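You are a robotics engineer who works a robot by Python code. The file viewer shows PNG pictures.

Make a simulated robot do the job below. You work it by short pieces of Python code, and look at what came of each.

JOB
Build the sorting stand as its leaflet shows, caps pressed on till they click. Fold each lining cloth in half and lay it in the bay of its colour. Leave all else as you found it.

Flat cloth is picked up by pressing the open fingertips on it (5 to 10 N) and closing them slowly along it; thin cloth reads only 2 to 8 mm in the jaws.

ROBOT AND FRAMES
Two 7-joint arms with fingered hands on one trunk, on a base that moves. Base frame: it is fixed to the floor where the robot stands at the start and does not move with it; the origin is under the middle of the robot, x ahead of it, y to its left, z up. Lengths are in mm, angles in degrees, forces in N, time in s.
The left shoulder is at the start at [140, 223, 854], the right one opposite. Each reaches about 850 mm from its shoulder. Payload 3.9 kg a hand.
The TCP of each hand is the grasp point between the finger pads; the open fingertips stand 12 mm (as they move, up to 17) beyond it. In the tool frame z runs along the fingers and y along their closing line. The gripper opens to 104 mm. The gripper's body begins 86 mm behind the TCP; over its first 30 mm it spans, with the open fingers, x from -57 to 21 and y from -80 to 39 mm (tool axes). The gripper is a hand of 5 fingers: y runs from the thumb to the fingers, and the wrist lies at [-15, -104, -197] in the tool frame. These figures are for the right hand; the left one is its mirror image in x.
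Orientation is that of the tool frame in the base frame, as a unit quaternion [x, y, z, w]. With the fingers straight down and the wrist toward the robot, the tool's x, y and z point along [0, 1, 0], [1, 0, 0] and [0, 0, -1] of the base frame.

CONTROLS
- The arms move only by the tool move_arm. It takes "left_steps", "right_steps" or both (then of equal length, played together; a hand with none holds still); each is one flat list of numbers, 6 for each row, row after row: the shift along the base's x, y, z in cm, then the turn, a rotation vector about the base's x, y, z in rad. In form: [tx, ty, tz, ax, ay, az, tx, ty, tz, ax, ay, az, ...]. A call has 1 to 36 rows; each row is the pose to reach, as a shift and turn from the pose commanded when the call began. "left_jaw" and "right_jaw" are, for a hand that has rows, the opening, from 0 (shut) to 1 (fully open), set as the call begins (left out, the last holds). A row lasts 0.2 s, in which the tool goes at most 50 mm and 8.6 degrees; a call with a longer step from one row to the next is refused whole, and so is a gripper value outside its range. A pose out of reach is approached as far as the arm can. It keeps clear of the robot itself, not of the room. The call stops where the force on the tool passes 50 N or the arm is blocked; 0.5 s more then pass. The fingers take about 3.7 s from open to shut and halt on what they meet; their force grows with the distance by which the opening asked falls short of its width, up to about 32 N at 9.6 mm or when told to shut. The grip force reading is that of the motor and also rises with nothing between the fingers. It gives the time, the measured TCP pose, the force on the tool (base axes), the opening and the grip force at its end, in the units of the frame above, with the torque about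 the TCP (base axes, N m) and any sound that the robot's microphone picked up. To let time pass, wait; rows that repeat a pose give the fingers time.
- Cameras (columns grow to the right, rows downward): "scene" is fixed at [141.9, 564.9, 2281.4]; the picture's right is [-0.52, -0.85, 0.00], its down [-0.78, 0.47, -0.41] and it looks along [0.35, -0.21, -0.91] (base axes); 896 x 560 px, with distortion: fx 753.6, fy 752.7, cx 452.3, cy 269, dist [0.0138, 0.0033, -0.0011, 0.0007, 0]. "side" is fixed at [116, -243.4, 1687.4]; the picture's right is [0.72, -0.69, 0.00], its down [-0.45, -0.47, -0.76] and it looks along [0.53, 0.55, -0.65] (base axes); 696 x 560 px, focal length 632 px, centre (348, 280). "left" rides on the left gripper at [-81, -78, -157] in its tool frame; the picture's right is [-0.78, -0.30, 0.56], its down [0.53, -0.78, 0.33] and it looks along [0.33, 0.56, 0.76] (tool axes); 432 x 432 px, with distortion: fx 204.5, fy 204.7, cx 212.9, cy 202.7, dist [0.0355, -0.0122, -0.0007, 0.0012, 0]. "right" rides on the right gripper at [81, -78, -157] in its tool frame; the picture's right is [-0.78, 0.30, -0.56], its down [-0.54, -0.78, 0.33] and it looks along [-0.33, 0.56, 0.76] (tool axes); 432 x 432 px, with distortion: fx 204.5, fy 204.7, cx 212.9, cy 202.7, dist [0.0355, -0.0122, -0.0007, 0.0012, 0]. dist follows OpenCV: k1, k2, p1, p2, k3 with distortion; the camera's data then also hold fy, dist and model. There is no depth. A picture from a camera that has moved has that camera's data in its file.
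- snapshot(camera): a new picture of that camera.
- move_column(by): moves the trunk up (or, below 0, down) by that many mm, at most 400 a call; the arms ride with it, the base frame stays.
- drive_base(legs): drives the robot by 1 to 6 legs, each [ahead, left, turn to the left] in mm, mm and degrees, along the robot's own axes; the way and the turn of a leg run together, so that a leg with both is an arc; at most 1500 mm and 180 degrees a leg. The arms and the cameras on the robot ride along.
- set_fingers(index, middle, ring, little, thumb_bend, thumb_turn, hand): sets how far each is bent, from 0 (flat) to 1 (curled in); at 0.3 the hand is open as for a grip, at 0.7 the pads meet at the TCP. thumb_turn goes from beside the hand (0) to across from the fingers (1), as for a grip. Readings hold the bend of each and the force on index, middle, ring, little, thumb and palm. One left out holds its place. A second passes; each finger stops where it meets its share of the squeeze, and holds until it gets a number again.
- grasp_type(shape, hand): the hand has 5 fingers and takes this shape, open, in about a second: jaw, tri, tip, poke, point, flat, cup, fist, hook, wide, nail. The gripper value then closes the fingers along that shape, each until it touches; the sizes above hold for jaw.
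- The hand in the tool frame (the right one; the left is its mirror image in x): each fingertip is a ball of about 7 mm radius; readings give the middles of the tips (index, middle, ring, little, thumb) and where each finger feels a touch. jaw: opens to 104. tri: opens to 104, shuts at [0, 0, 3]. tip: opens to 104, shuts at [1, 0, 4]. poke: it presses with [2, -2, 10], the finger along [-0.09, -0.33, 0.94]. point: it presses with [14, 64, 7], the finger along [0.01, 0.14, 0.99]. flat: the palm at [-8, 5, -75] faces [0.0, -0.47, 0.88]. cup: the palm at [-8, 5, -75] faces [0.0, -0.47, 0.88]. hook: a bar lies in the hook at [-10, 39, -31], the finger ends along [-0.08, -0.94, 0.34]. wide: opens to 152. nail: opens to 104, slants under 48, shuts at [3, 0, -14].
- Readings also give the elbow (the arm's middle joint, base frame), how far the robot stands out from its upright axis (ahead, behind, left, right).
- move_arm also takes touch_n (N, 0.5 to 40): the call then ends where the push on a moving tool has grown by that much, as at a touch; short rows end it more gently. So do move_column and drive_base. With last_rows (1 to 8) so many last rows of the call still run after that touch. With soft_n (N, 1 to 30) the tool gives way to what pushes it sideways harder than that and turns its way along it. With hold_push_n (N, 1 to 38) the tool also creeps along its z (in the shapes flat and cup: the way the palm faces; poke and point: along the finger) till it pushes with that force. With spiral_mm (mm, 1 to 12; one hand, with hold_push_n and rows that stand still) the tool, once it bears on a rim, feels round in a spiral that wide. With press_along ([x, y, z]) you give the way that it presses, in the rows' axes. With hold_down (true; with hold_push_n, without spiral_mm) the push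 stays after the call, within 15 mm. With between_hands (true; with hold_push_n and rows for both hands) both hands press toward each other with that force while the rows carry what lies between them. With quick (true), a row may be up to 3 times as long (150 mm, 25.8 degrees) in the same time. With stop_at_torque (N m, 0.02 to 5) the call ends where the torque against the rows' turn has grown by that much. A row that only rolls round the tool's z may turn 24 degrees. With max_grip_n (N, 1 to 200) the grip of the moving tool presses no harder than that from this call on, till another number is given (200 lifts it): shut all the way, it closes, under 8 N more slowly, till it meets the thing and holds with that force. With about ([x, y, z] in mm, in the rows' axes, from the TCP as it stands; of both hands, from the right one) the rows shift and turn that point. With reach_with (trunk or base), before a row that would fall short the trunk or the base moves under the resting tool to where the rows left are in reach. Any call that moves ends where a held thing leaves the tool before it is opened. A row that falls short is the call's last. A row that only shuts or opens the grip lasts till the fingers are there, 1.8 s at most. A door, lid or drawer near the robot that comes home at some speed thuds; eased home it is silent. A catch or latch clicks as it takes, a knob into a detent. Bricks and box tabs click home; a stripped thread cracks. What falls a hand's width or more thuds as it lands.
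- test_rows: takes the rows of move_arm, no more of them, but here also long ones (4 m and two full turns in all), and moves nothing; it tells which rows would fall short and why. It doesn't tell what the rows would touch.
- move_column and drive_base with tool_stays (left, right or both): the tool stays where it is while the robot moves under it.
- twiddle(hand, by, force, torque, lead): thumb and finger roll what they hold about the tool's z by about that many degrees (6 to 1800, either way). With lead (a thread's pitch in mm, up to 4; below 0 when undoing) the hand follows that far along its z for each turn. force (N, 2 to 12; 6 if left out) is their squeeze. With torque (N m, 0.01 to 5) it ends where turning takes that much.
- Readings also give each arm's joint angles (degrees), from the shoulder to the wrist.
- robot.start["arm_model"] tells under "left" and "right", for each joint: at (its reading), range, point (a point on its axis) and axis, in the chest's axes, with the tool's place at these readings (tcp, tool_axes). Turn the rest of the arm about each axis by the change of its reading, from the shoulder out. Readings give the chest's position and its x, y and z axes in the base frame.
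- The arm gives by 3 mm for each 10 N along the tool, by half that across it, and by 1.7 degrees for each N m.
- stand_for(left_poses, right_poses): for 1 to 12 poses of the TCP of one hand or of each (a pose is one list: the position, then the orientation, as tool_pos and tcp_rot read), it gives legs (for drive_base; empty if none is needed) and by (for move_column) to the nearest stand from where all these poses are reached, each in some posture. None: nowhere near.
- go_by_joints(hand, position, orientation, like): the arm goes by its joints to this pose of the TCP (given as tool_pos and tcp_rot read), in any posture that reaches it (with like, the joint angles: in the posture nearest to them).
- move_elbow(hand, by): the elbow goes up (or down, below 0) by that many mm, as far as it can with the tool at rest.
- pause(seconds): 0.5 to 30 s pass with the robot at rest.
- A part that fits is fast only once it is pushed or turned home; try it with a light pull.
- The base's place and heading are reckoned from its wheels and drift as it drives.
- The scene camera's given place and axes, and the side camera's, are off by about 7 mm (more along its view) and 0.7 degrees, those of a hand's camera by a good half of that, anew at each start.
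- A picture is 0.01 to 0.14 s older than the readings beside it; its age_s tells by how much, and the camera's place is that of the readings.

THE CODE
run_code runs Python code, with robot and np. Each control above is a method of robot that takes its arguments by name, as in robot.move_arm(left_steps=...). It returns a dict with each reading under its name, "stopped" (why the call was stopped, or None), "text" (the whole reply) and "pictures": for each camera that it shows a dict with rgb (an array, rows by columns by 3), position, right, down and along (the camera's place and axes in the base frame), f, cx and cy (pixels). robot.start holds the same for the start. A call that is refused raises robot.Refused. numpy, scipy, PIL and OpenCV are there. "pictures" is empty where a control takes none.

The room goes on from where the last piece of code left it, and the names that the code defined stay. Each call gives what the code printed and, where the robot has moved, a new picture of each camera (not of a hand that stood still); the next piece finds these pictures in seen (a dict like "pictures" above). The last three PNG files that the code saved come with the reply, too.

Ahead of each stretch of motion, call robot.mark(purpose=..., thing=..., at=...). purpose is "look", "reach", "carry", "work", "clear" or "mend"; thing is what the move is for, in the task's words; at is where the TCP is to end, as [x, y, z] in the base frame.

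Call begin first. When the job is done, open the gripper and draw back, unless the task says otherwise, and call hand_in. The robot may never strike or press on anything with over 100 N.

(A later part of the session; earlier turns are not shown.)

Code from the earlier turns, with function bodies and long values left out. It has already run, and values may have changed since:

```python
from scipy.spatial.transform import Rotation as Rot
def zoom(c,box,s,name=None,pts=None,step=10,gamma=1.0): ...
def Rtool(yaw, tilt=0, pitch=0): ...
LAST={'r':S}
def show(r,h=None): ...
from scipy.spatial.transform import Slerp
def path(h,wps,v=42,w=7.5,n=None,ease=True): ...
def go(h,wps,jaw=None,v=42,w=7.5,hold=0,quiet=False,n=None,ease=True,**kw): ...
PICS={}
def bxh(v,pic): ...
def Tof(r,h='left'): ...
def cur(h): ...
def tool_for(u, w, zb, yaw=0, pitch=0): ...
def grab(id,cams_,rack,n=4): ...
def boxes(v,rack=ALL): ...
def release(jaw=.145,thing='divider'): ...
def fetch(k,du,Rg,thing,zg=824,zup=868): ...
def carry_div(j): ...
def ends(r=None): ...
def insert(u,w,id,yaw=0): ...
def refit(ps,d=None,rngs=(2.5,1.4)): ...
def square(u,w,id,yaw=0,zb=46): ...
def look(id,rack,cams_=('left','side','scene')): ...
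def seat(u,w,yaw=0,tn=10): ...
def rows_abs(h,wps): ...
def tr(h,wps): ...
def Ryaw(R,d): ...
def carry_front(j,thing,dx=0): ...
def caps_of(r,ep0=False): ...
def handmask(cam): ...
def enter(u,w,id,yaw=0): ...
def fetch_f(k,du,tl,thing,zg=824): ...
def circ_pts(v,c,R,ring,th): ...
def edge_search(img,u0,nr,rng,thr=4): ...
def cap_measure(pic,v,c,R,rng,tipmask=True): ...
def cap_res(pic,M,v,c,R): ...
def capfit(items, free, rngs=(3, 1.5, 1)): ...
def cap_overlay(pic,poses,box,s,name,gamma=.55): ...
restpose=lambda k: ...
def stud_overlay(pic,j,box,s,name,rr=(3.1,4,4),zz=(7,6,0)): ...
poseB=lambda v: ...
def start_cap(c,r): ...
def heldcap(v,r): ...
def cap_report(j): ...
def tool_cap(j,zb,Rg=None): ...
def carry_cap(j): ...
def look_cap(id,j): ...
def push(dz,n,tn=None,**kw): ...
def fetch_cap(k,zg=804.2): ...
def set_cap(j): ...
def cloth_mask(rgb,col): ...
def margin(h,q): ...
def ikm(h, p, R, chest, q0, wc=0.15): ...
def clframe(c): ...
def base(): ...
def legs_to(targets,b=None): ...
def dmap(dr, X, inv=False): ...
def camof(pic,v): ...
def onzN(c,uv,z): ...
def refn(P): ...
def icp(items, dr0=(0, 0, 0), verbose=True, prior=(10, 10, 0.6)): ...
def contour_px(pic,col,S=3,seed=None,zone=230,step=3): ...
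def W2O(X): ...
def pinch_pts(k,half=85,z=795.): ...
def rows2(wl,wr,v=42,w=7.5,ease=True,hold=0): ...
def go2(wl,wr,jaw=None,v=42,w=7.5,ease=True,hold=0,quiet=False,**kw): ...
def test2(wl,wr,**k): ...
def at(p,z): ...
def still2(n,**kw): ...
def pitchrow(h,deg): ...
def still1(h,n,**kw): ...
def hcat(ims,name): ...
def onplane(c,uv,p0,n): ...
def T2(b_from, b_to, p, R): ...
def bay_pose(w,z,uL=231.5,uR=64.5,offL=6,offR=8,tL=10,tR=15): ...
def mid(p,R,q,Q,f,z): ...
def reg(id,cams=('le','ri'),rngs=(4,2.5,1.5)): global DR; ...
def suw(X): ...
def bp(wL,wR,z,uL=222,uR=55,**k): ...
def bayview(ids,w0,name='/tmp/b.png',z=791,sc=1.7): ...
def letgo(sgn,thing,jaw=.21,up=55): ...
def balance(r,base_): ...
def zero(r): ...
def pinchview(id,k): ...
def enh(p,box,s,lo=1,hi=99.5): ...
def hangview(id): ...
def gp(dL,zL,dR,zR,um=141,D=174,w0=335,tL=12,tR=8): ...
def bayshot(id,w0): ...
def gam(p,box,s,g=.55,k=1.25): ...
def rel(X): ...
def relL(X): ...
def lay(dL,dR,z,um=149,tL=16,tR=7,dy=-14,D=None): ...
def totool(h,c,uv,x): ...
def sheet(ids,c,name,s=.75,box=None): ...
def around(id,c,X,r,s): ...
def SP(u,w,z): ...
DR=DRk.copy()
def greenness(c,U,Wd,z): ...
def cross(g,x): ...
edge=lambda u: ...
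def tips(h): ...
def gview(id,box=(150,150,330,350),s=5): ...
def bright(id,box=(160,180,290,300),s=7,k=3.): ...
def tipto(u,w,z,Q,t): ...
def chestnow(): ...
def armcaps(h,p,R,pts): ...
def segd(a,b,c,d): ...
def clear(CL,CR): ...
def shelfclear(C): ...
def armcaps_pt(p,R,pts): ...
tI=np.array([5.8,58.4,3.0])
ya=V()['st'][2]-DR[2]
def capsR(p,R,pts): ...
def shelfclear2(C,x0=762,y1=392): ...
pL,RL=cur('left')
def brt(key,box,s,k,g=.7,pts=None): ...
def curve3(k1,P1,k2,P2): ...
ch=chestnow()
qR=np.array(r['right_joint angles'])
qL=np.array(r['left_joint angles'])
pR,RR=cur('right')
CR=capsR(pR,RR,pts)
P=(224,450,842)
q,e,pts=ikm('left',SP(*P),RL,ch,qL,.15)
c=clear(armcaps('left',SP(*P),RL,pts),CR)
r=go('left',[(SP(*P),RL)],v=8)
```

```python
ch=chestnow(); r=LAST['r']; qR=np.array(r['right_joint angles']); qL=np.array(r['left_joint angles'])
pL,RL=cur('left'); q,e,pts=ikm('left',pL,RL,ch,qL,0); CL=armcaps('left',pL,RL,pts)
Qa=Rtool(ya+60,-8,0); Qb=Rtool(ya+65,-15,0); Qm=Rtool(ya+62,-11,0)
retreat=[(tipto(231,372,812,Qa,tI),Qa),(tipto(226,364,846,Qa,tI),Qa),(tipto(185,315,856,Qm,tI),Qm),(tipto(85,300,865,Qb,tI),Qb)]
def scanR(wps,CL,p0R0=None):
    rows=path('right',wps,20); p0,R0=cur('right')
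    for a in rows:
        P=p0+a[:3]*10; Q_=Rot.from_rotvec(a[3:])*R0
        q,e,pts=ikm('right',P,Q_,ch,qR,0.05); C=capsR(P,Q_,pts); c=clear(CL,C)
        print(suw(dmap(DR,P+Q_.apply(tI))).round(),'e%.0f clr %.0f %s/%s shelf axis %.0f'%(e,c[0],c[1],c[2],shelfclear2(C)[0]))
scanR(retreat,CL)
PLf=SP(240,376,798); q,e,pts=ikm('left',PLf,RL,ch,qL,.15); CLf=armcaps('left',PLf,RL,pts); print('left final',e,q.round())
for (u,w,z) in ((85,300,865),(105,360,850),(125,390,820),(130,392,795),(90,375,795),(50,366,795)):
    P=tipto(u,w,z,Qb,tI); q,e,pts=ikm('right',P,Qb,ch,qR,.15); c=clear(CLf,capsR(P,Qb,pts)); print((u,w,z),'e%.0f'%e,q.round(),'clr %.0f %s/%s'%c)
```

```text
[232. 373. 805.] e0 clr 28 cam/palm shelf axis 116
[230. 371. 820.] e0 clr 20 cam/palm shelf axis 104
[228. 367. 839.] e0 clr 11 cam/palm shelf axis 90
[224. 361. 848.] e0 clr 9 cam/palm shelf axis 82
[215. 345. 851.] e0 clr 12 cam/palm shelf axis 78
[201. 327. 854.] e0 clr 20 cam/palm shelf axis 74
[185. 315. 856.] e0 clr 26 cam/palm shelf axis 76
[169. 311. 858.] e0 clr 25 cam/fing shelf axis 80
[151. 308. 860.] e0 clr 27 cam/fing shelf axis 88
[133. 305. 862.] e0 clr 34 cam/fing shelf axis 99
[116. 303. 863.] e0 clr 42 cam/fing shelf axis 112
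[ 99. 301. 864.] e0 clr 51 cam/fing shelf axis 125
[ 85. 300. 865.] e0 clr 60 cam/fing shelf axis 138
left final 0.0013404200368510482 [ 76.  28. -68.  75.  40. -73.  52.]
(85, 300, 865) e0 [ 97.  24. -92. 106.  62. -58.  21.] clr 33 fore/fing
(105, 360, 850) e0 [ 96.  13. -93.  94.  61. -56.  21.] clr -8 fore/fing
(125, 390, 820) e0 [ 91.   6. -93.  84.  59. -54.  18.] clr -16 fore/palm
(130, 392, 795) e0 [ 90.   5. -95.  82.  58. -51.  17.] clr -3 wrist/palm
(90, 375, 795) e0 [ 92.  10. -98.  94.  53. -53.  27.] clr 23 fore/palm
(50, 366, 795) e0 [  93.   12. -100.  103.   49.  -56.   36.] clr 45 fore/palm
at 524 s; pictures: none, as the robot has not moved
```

```python
for lp,lt in ((12,0),(12,5),(12,-5),(15,0)):
    RLf=RL*Rot.from_euler('y',lt,degrees=True)*Rot.from_euler('x',lp,degrees=True)
    PLf=SP(238,376,798); q,e,pts=ikm('left',PLf,RLf,ch,qL,.15); CLf=armcaps('left',PLf,RLf,pts); print('left',lp,lt,'e%.0f'%e,q.round(),'wrist',suw(dmap(DR,pts[5])).round())
    for yw,tl,pt in ((65,-15,0),(55,-15,0),(65,-20,0)):
        Qb=Rtool(ya+yw,tl,pt); o=[]
        for (u,w,z) in ((95,340,850),(112,378,835),(126,392,805),(128,392,795)):
            P=tipto(u,w,z,Qb,tI); q,e,pts=ikm('right',P,Qb,ch,qR,.15); o.append('%.0f %s/%s'%clear(CLf,capsR(P,Qb,pts)))
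        print('   ',yw,tl,pt,' | '.join(o))
```

```text
left 12 0 e0 [ 86.  24. -80.  61.  60. -73.  46.] wrist [ 178.  379. 1014.]
    65 -15 0 39 fore/fing | 15 fore/palm | 25 fore/palm | 30 wrist/palm
    55 -15 0 38 fore/fing | 15 fore/palm | 25 fore/palm | 32 fore/palm
    65 -20 0 40 fore/fing | 17 fore/palm | 26 fore/palm | 34 fore/palm
left 12 5 e0 [ 85.  21. -78.  59.  55. -77.  45.] wrist [ 181.  360. 1014.]
    65 -15 0 28 fore/fing | 5 fore/palm | 17 fore/palm | 25 fore/palm
    55 -15 0 27 fore/fing | 4 fore/palm | 17 fore/palm | 25 fore/palm
    65 -20 0 30 fore/fing | 6 fore/palm | 19 fore/palm | 27 fore/palm
left 12 -5 e0 [ 84.  26. -76.  62.  61. -71.  45.] wrist [ 176.  397. 1012.]
    65 -15 0 47 fore/fing | 24 fore/palm | 30 fore/palm | 33 wrist/palm
    55 -15 0 46 fore/fing | 24 fore/palm | 30 fore/palm | 36 wrist/palm
    65 -20 0 49 fore/fing | 26 fore/palm | 31 fore/palm | 39 wrist/palm
left 15 0 e0 [ 87.  22. -80.  57.  63. -74.  43.] wrist [ 190.  380. 1016.]
    65 -15 0 44 fore/fing | 21 fore/palm | 30 fore/palm | 38 fore/palm
    55 -15 0 43 fore/fing | 20 fore/palm | 29 fore/palm | 37 fore/palm
    65 -20 0 45 fore/fing | 22 fore/palm | 31 fore/palm | 39 fore/palm
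at 524 s; pictures: none, as the robot has not moved
```

```python
Qb=Rtool(ya+65,-16,0)
retreat=[(tipto(231,371,812,Qa,tI),Qa),(tipto(228,362,843,Qa,tI),Qa),(tipto(188,312,854,Qm,tI),Qm),(tipto(85,305,862,Qb,tI),Qb)]
robot.mark(purpose='mend',thing='green lining cloth: make way and go to its near corner',at=[float(x) for x in retreat[-1][0]])
r=go('right',retreat,v=26)
RLf=RL*Rot.from_euler('y',-4,degrees=True)*Rot.from_euler('x',12,degrees=True)
def sl(R0,R1,f): return Slerp([0,1],Rot.concatenate([R0,R1]))(f)
robot.mark(purpose='mend',thing='green lining cloth: close the fold',at=[float(x) for x in SP(238,376,800)])
r=go('left',[(SP(231,422,838),sl(RL,RLf,.4)),(SP(236,393,823),sl(RL,RLf,.8)),(SP(238,377,808),RLf)],v=12)
print(tips('left').round(1))
gview('k0'); bayview(['k0le','k0sc','k0ri'],332,'/tmp/b.png',sc=2.6)
hcat([brt('k0le',(170,160,370,400),4,1.8),brt('k0ri',(120,30,340,250),4,1.5)],'/tmp/a.png')
zoom(PICS['k0si']['pic'],(200,170,370,300),6,'/tmp/c.png',step=20,gamma=.5)
```

```text
t 524.5 stopped stopped in row 3 (right hand): the held thing left the tool; the commanded pose is now the measured one base [232.3, 493.8, -4.2] chest [244.6, 492.9, 1082.9]
right p [868.4, 551.4, 841.2] F [-0.3, -0.1, -0.3] M [0.05, -0.04, 0.0] w 155.0 g 0.1 ff [0.0, 0.1, 0.0, 0.0, 0.0, 0.0]
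    q [90.8, 2.4, -84.8, 58.0, 76.7, -53.1, -5.6] el [591.0, 249.0, 1041.0]
    right joints allow a turn about the tool's z of : [90.0, -30.0]
    stopped in row 3 (right hand) : the held thing left the tool; the commanded pose is now the measured one
t 526.7 stopped None base [232.3, 493.8, -4.2] chest [245.1, 492.8, 1082.9]
left p [909.4, 618.5, 810.1] F [-1.0, 3.6, 3.6] M [-0.31, -0.04, -0.06] w 6.1 g 14.8 ff [0.0, 0.0, 0.0, 0.0, 0.0, 0.0]
    q [78.2, 24.4, -61.6, 64.2, 51.6, -78.5, 41.1] el [596.0, 810.0, 986.0]
    left_touch : [None, None, None, None, [-19.0, -22.1, -71.9]]
    right_touch : [None, [-5.3, 63.4, -47.6], None, None, None]
    left joints allow a turn about the tool's z of : [60.0, -60.0]
[[245.2 370.5 805.5]
 [244.1 388.4 805.1]
 [243.5 407.2 873.1]
 [242.3 419.6 879. ]
 [233.  378.1 810.4]]
at 527 s; pictures: scene, right, left, side, b.png, a.png, c.png
```

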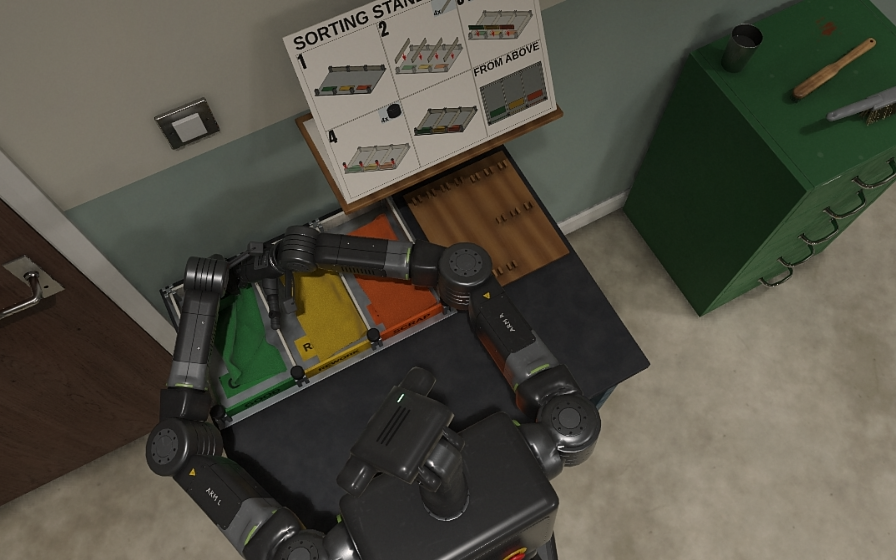

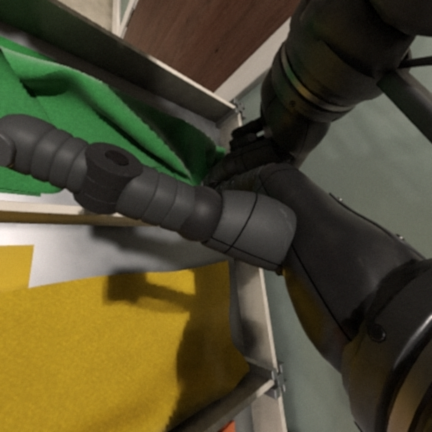

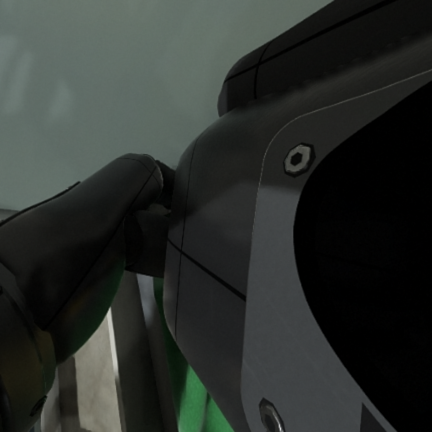

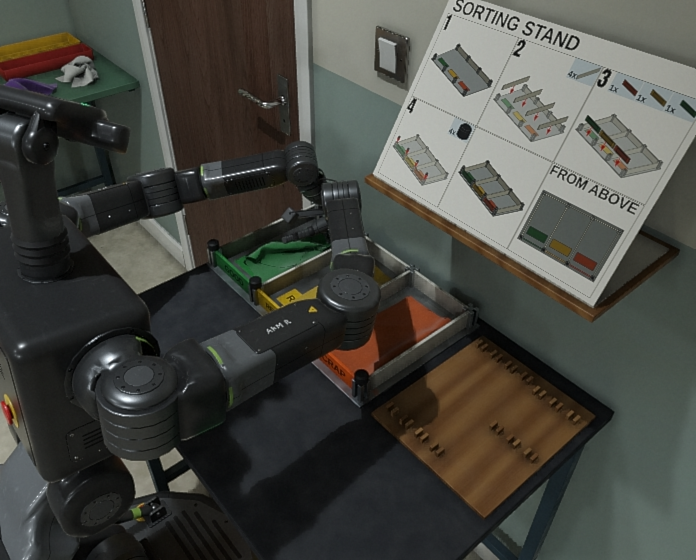

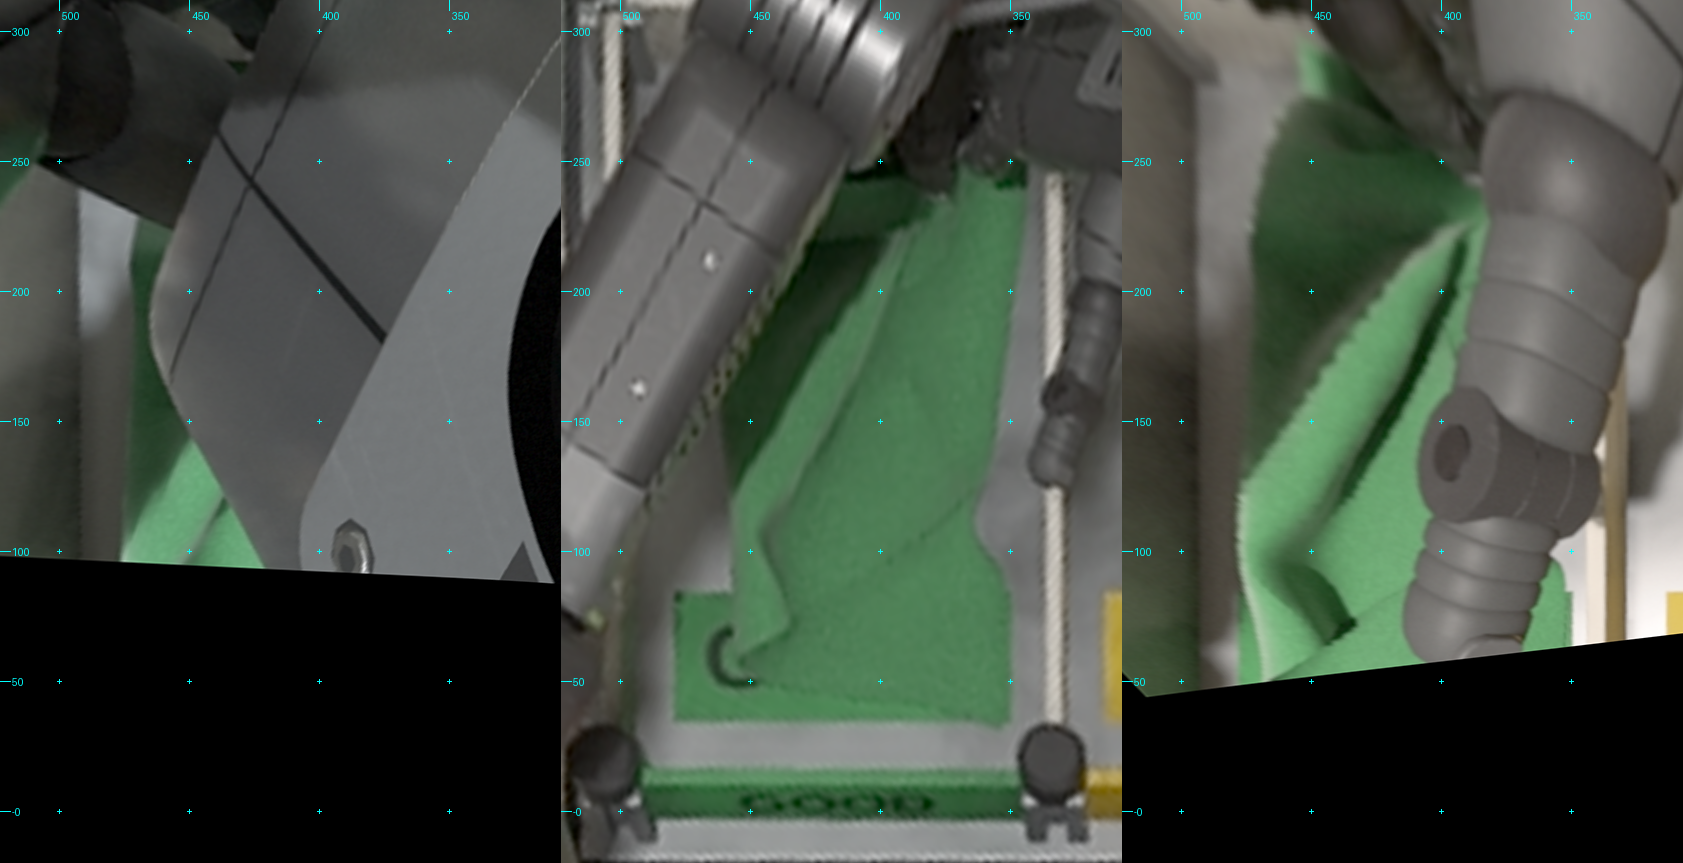

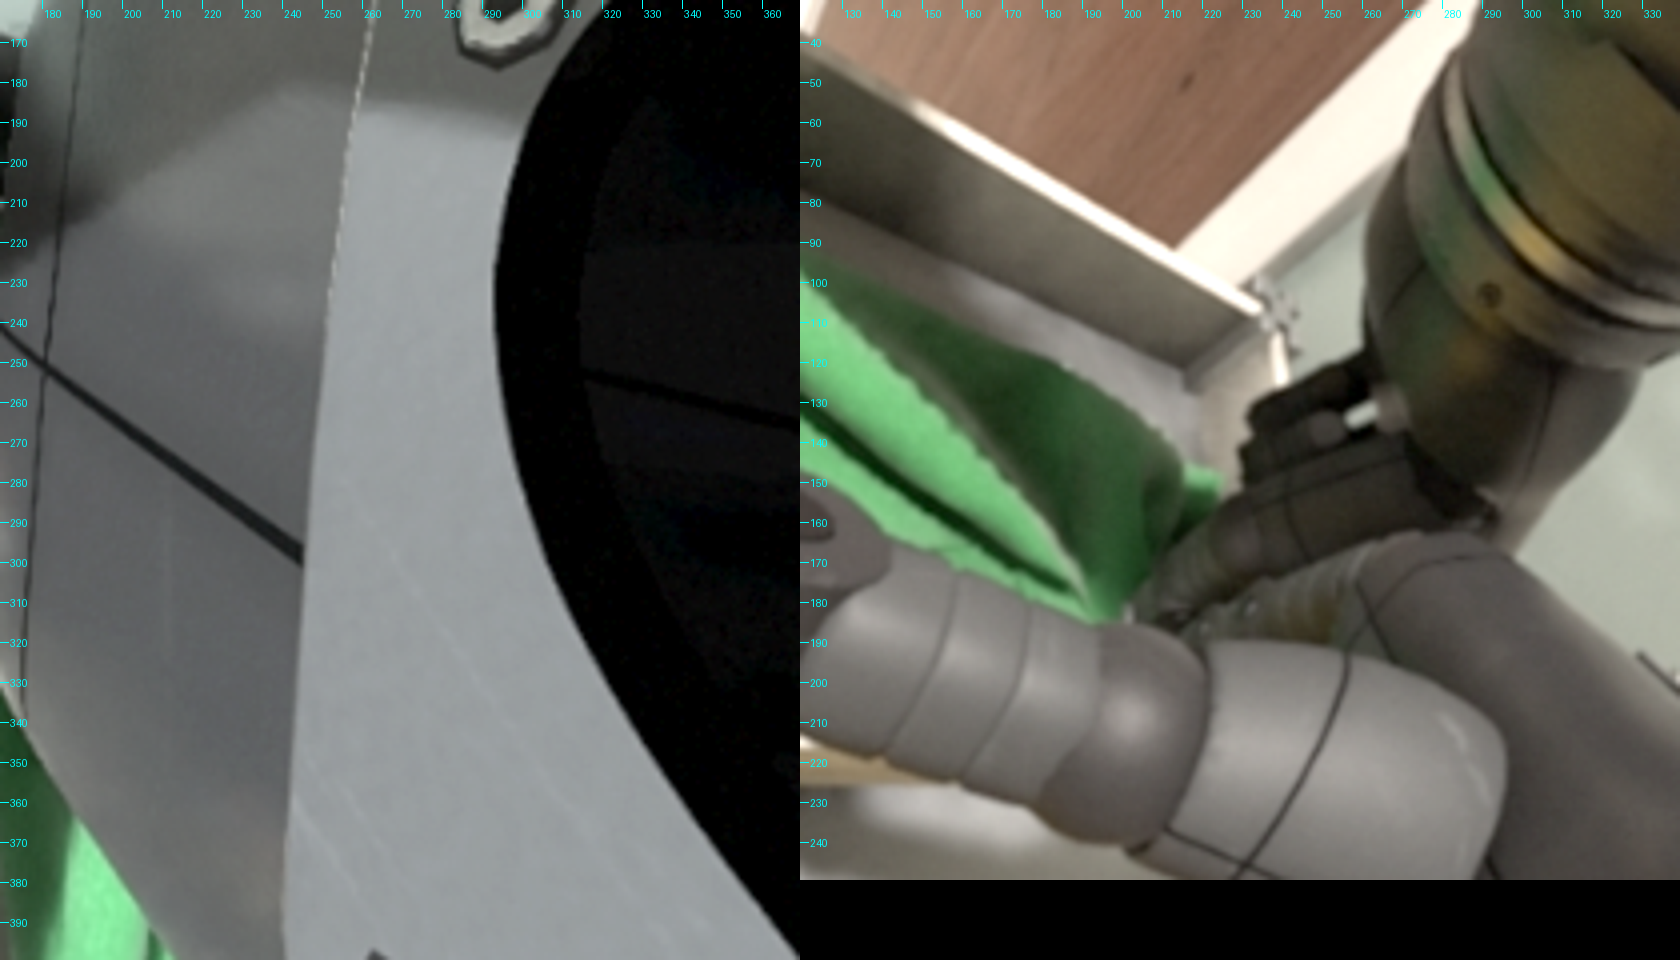

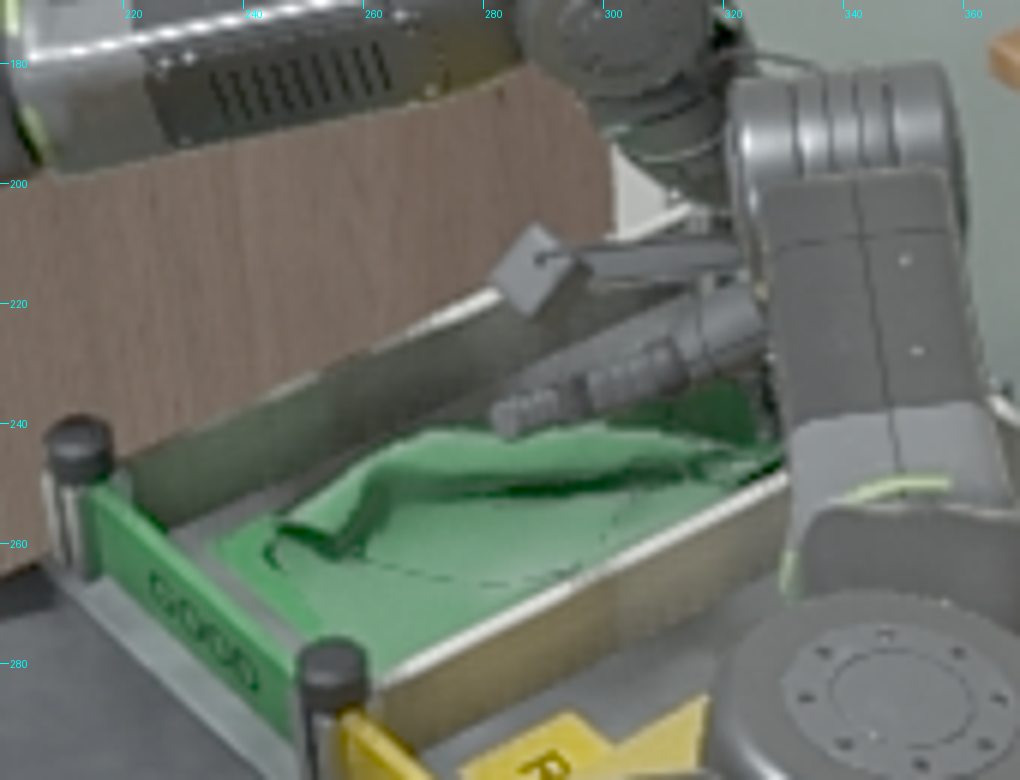

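```python
ch=chestnow(); r=LAST['r']; qR=np.array(r['right_joint angles']); qL=np.array(r['left_joint angles'])
print(tips('right').round(), r['right_contact_force'])
pL,RL2=cur('left'); q,e,pts=ikm('left',pL,RL2,ch,qL,0); CL=armcaps('left',pL,RL2,pts)
back=[(tipto(220,345,843,Qa,tI),Qa),(tipto(200,308,846,Qa,tI),Qa),(tipto(170,275,846,Qm,tI),Qm),(tipto(125,275,852,Qb,tI),Qb),(tipto(85,300,860,Qb,tI),Qb)]
scanR(back,CL)
```

```text
[[229. 360. 834.]
 [243. 349. 836.]
 [258. 344. 842.]
 [219. 283. 904.]
 [ 80. 330. 911.]] [1.0, -3.6, -3.4]
[223. 350. 841.] e0 clr -36 cam/palm shelf axis 85
[216. 338. 844.] e0 clr -32 cam/palm shelf axis 82
[209. 324. 845.] e0 clr -24 cam/palm shelf axis 79
[200. 308. 846.] e0 clr -11 cam/palm shelf axis 78
[189. 291. 846.] e0 clr 7 cam/palm shelf axis 78
[176. 277. 846.] e0 clr 22 cam/fing shelf axis 80
[158. 275. 847.] e0 clr 33 cam/fing shelf axis 89
[137. 275. 850.] e0 clr 49 cam/fing shelf axis 103
[120. 276. 853.] e0 clr 62 cam/palm shelf axis 115
[106. 282. 856.] e0 clr 70 cam/palm shelf axis 125
[ 94. 291. 858.] e0 clr 76 cam/palm shelf axis 135
[ 85. 300. 860.] e0 clr 80 fore/fing shelf axis 143
at 527 s; pictures: none, as the robot has not moved
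```

```python
back=[(tipto(222,349,840,Qa,tI),Qa),(tipto(213,332,843,Qa,tI),Qa),(tipto(198,305,845,Qa,tI),Qa),(tipto(170,275,846,Qm,tI),Qm),(tipto(125,275,852,Qb,tI),Qb),(tipto(90,305,858,Qb,tI),Qb)]
robot.mark(purpose='mend',thing='right hand: draw back from the left hand, on to the green cloth\'s near corner',at=[float(x) for x in back[-1][0]])
r=go('right',back,v=20); show(r,'left')
gview('k1'); bayview(['k1le','k1sc','k1ri'],332,'/tmp/b.png',sc=2.6)
hcat([brt('k1le',(150,160,350,400),4,1.8),brt('k1ri',(120,30,340,250),4,1.5)],'/tmp/a.png')
zoom(PICS['k1si']['pic'],(200,170,370,300),6,'/tmp/c.png',step=20,gamma=.5)
print(tips('left').round(1))
```

```text
t 529.6 stopped None base [232.3, 493.8, -4.2] chest [244.8, 492.4, 1082.3]
right p [730.8, 505.5, 865.0] F [-0.3, 0.0, -0.6] M [0.05, -0.09, 0.01] w 155.0 g 0.0 ff [0.0, 0.1, 0.0, 0.0, 0.0, 0.0]
    q [93.0, 22.3, -87.9, 106.0, 58.7, -60.9, 19.7] el [567.0, 139.0, 1054.0]
    right joints allow a turn about the tool's z of : [150.0, -180.0]
t 529.6 stopped None base [232.3, 493.8, -4.2] chest [244.8, 492.4, 1082.3]
left p [909.1, 617.4, 808.0] F [0.4, -0.2, -0.1] M [0.03, 0.06, -0.02] w 5.8 g 6.6 ff [0.1, 0.0, 0.0, 0.0, 0.1, 0.1]
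    q [78.3, 24.1, -62.0, 63.8, 51.3, -78.7, 41.2] el [597.0, 808.0, 985.0]
    right joints allow a turn about the tool's z of : [150.0, -180.0]
[[245.  369.1 803.4]
 [243.9 387.4 803.1]
 [246.4 407.2 871.7]
 [242.4 417.8 877.3]
 [233.  375.6 808.7]]
at 530 s; pictures: scene, right, side, b.png, a.png, c.png
```

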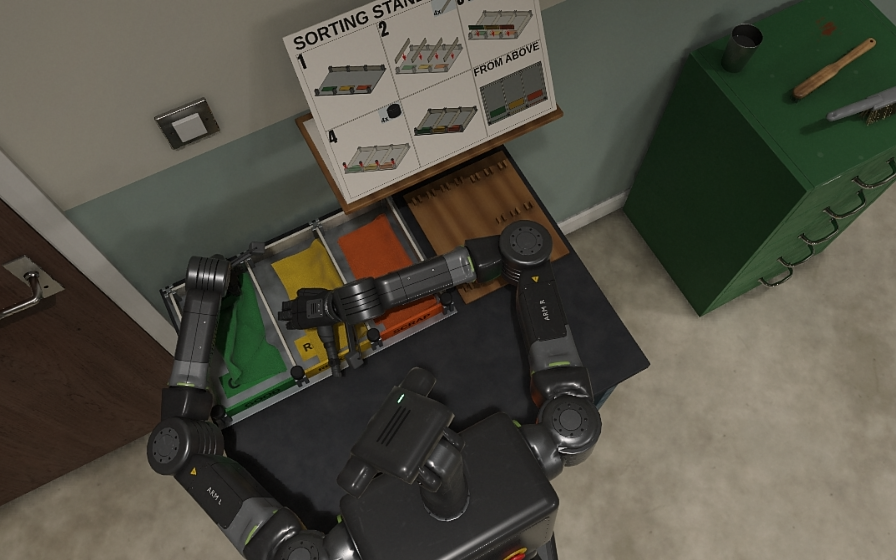

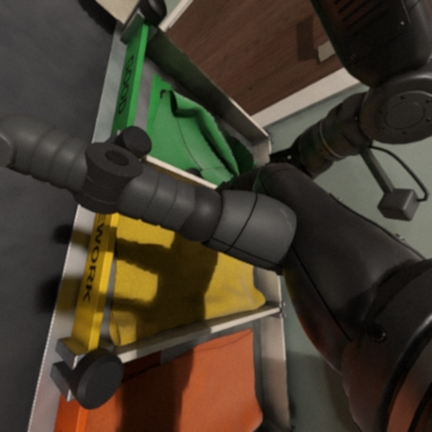

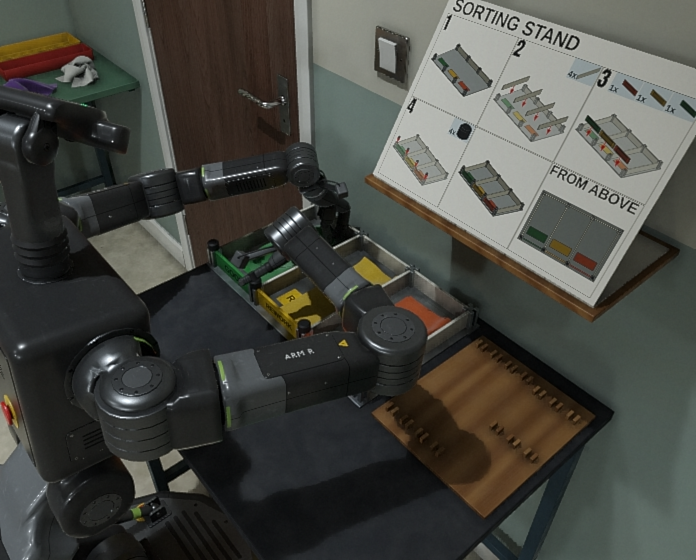

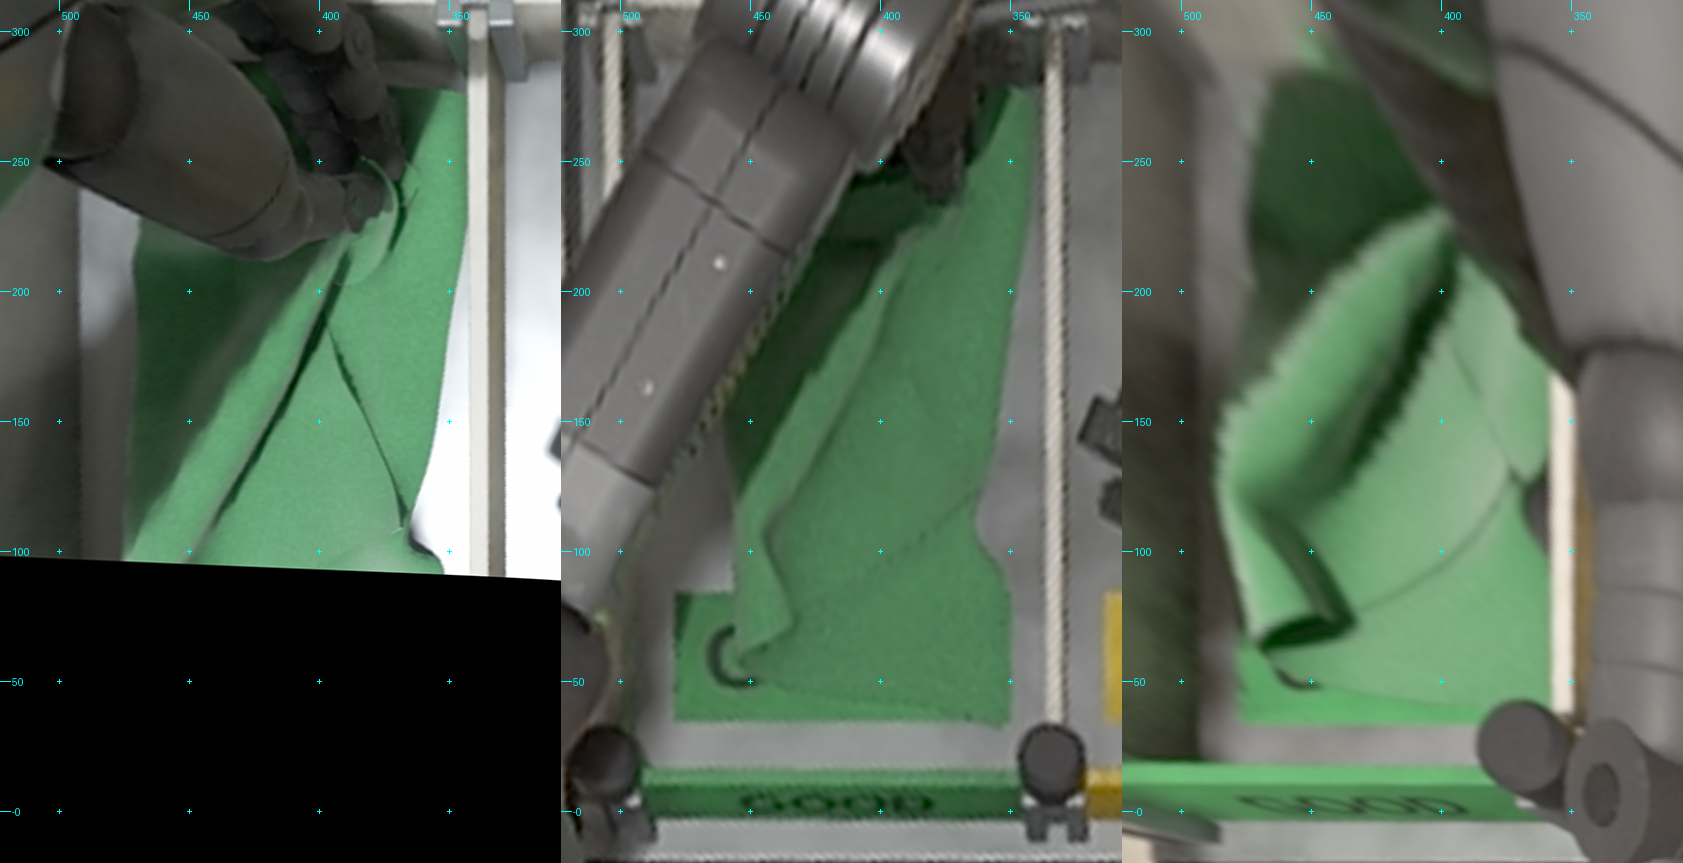

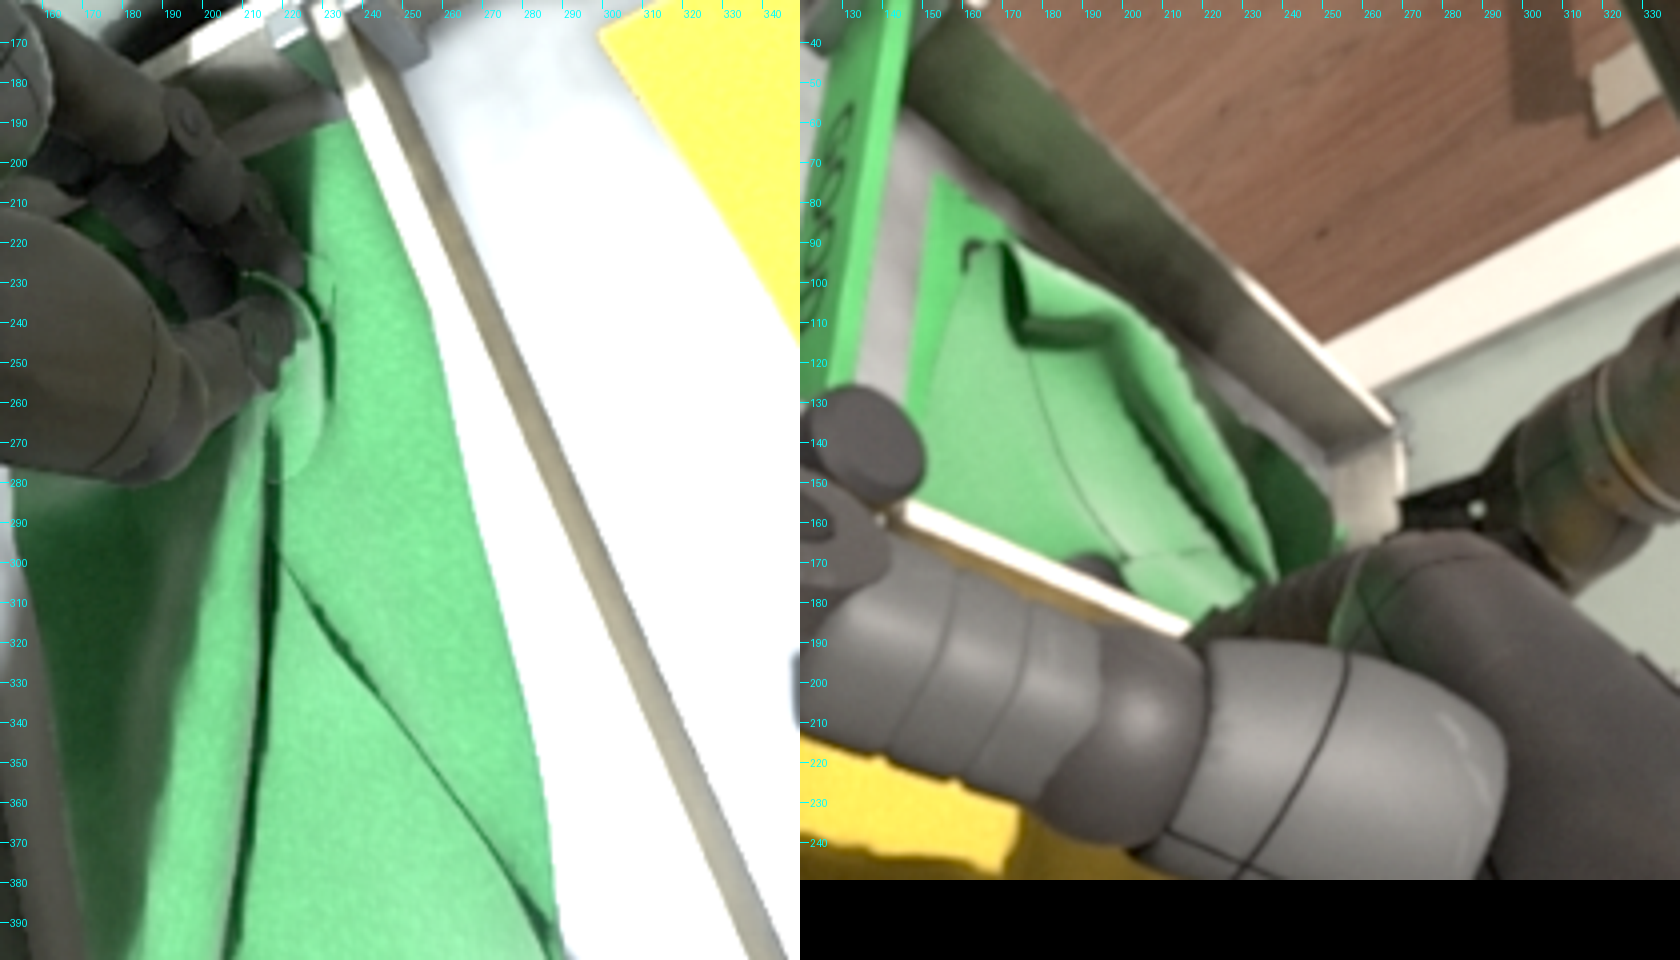

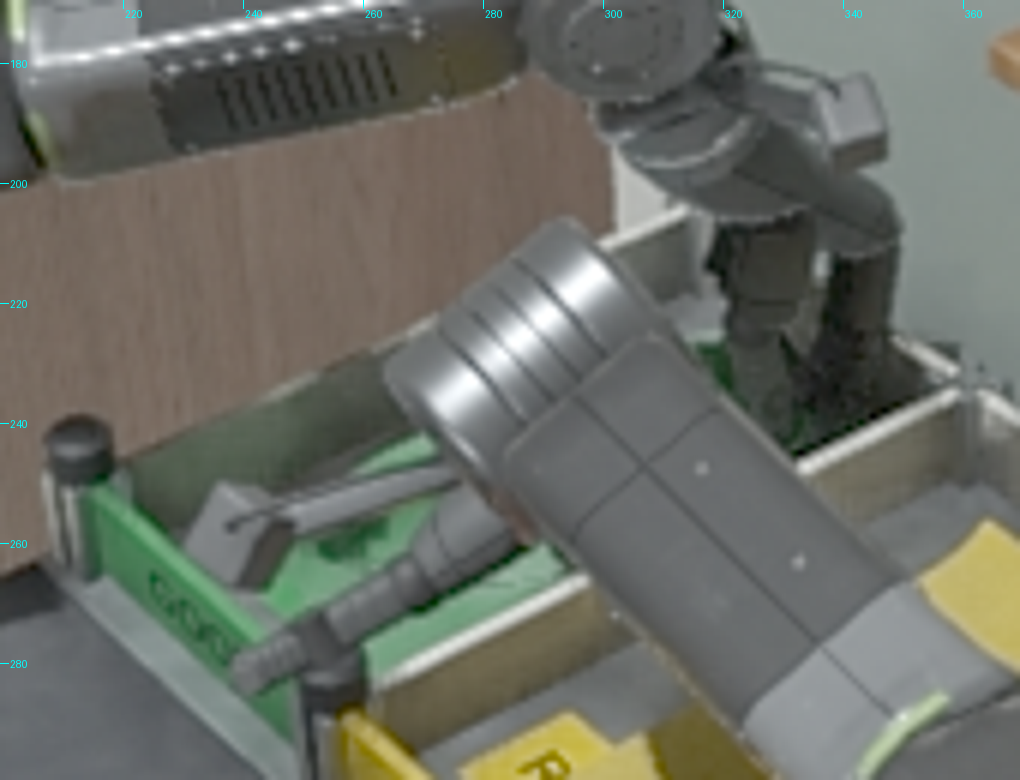

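```python
robot.mark(purpose='mend',thing='green lining cloth: set the top corner on the bottom corner and pin it',at=[float(x) for x in SP(239,361,800)])
r=go('left',[(SP(239,366,807),RLf),(SP(239,361,804),RLf)],v=7)
Z=zero(r)
if r['stopped'] is None:
    r=go('left',[(SP(239,361,794),RLf)],n=5,ease=False,touch_n=6)
print(tips('left').round(1))
gview('k2'); bayview(['k2le','k2sc','k2ri'],332,'/tmp/b.png',sc=2.6)
hcat([brt('k2le',(150,160,350,400),4,1.8),brt('k2ri',(120,30,340,250),4,1.5)],'/tmp/a.png')
```

```text
t 530.6 stopped None base [232.3, 493.8, -4.2] chest [244.6, 492.2, 1082.3]
left p [908.2, 601.3, 804.7] F [-0.8, 0.4, 0.8] M [0.02, 0.01, 0.01] w 5.6 g 6.9 ff [0.0, 1.3, 0.1, 0.1, 0.0, 0.0]
    q [78.2, 22.1, -62.3, 63.1, 50.3, -78.7, 42.5] el [600.0, 797.0, 983.0]
    left_touch : [None, [7.5, 45.9, -31.1], None, None, None]
    left joints allow a turn about the tool's z of : [60.0, -60.0]
t 531.9 stopped stopped in row 4 (left hand): the force on the tool changed by as much as was asked; the commanded pose now lies on the row's line, as far along as the tool got base [232.3, 493.8, -4.2] chest [244.1, 492.3, 1082.2]
left p [908.8, 600.7, 802.8] F [-2.0, 0.7, 2.8] M [0.03, 0.01, -0.02] w 3.4 g 14.6 ff [0.1, 2.5, 0.1, 0.0, 0.1, 0.0]
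    q [78.0, 21.9, -62.2, 62.8, 50.0, -78.3, 42.5] el [600.0, 796.0, 982.0]
    left_touch : [None, [8.6, 45.8, -33.4], None, None, None]
    left joints allow a turn about the tool's z of : [60.0, -60.0]
    stopped in row 4 (left hand) : the force on the tool changed by as much as was asked; the commanded pose now lies on the row's line, as far along as the tool got
[[245.2 353.5 798.4]
 [243.5 370.  797.9]
 [246.9 390.6 866.5]
 [242.9 401.1 872.1]
 [234.  359.9 802.7]]
at 532 s; pictures: scene, left, side, b.png, a.png
```

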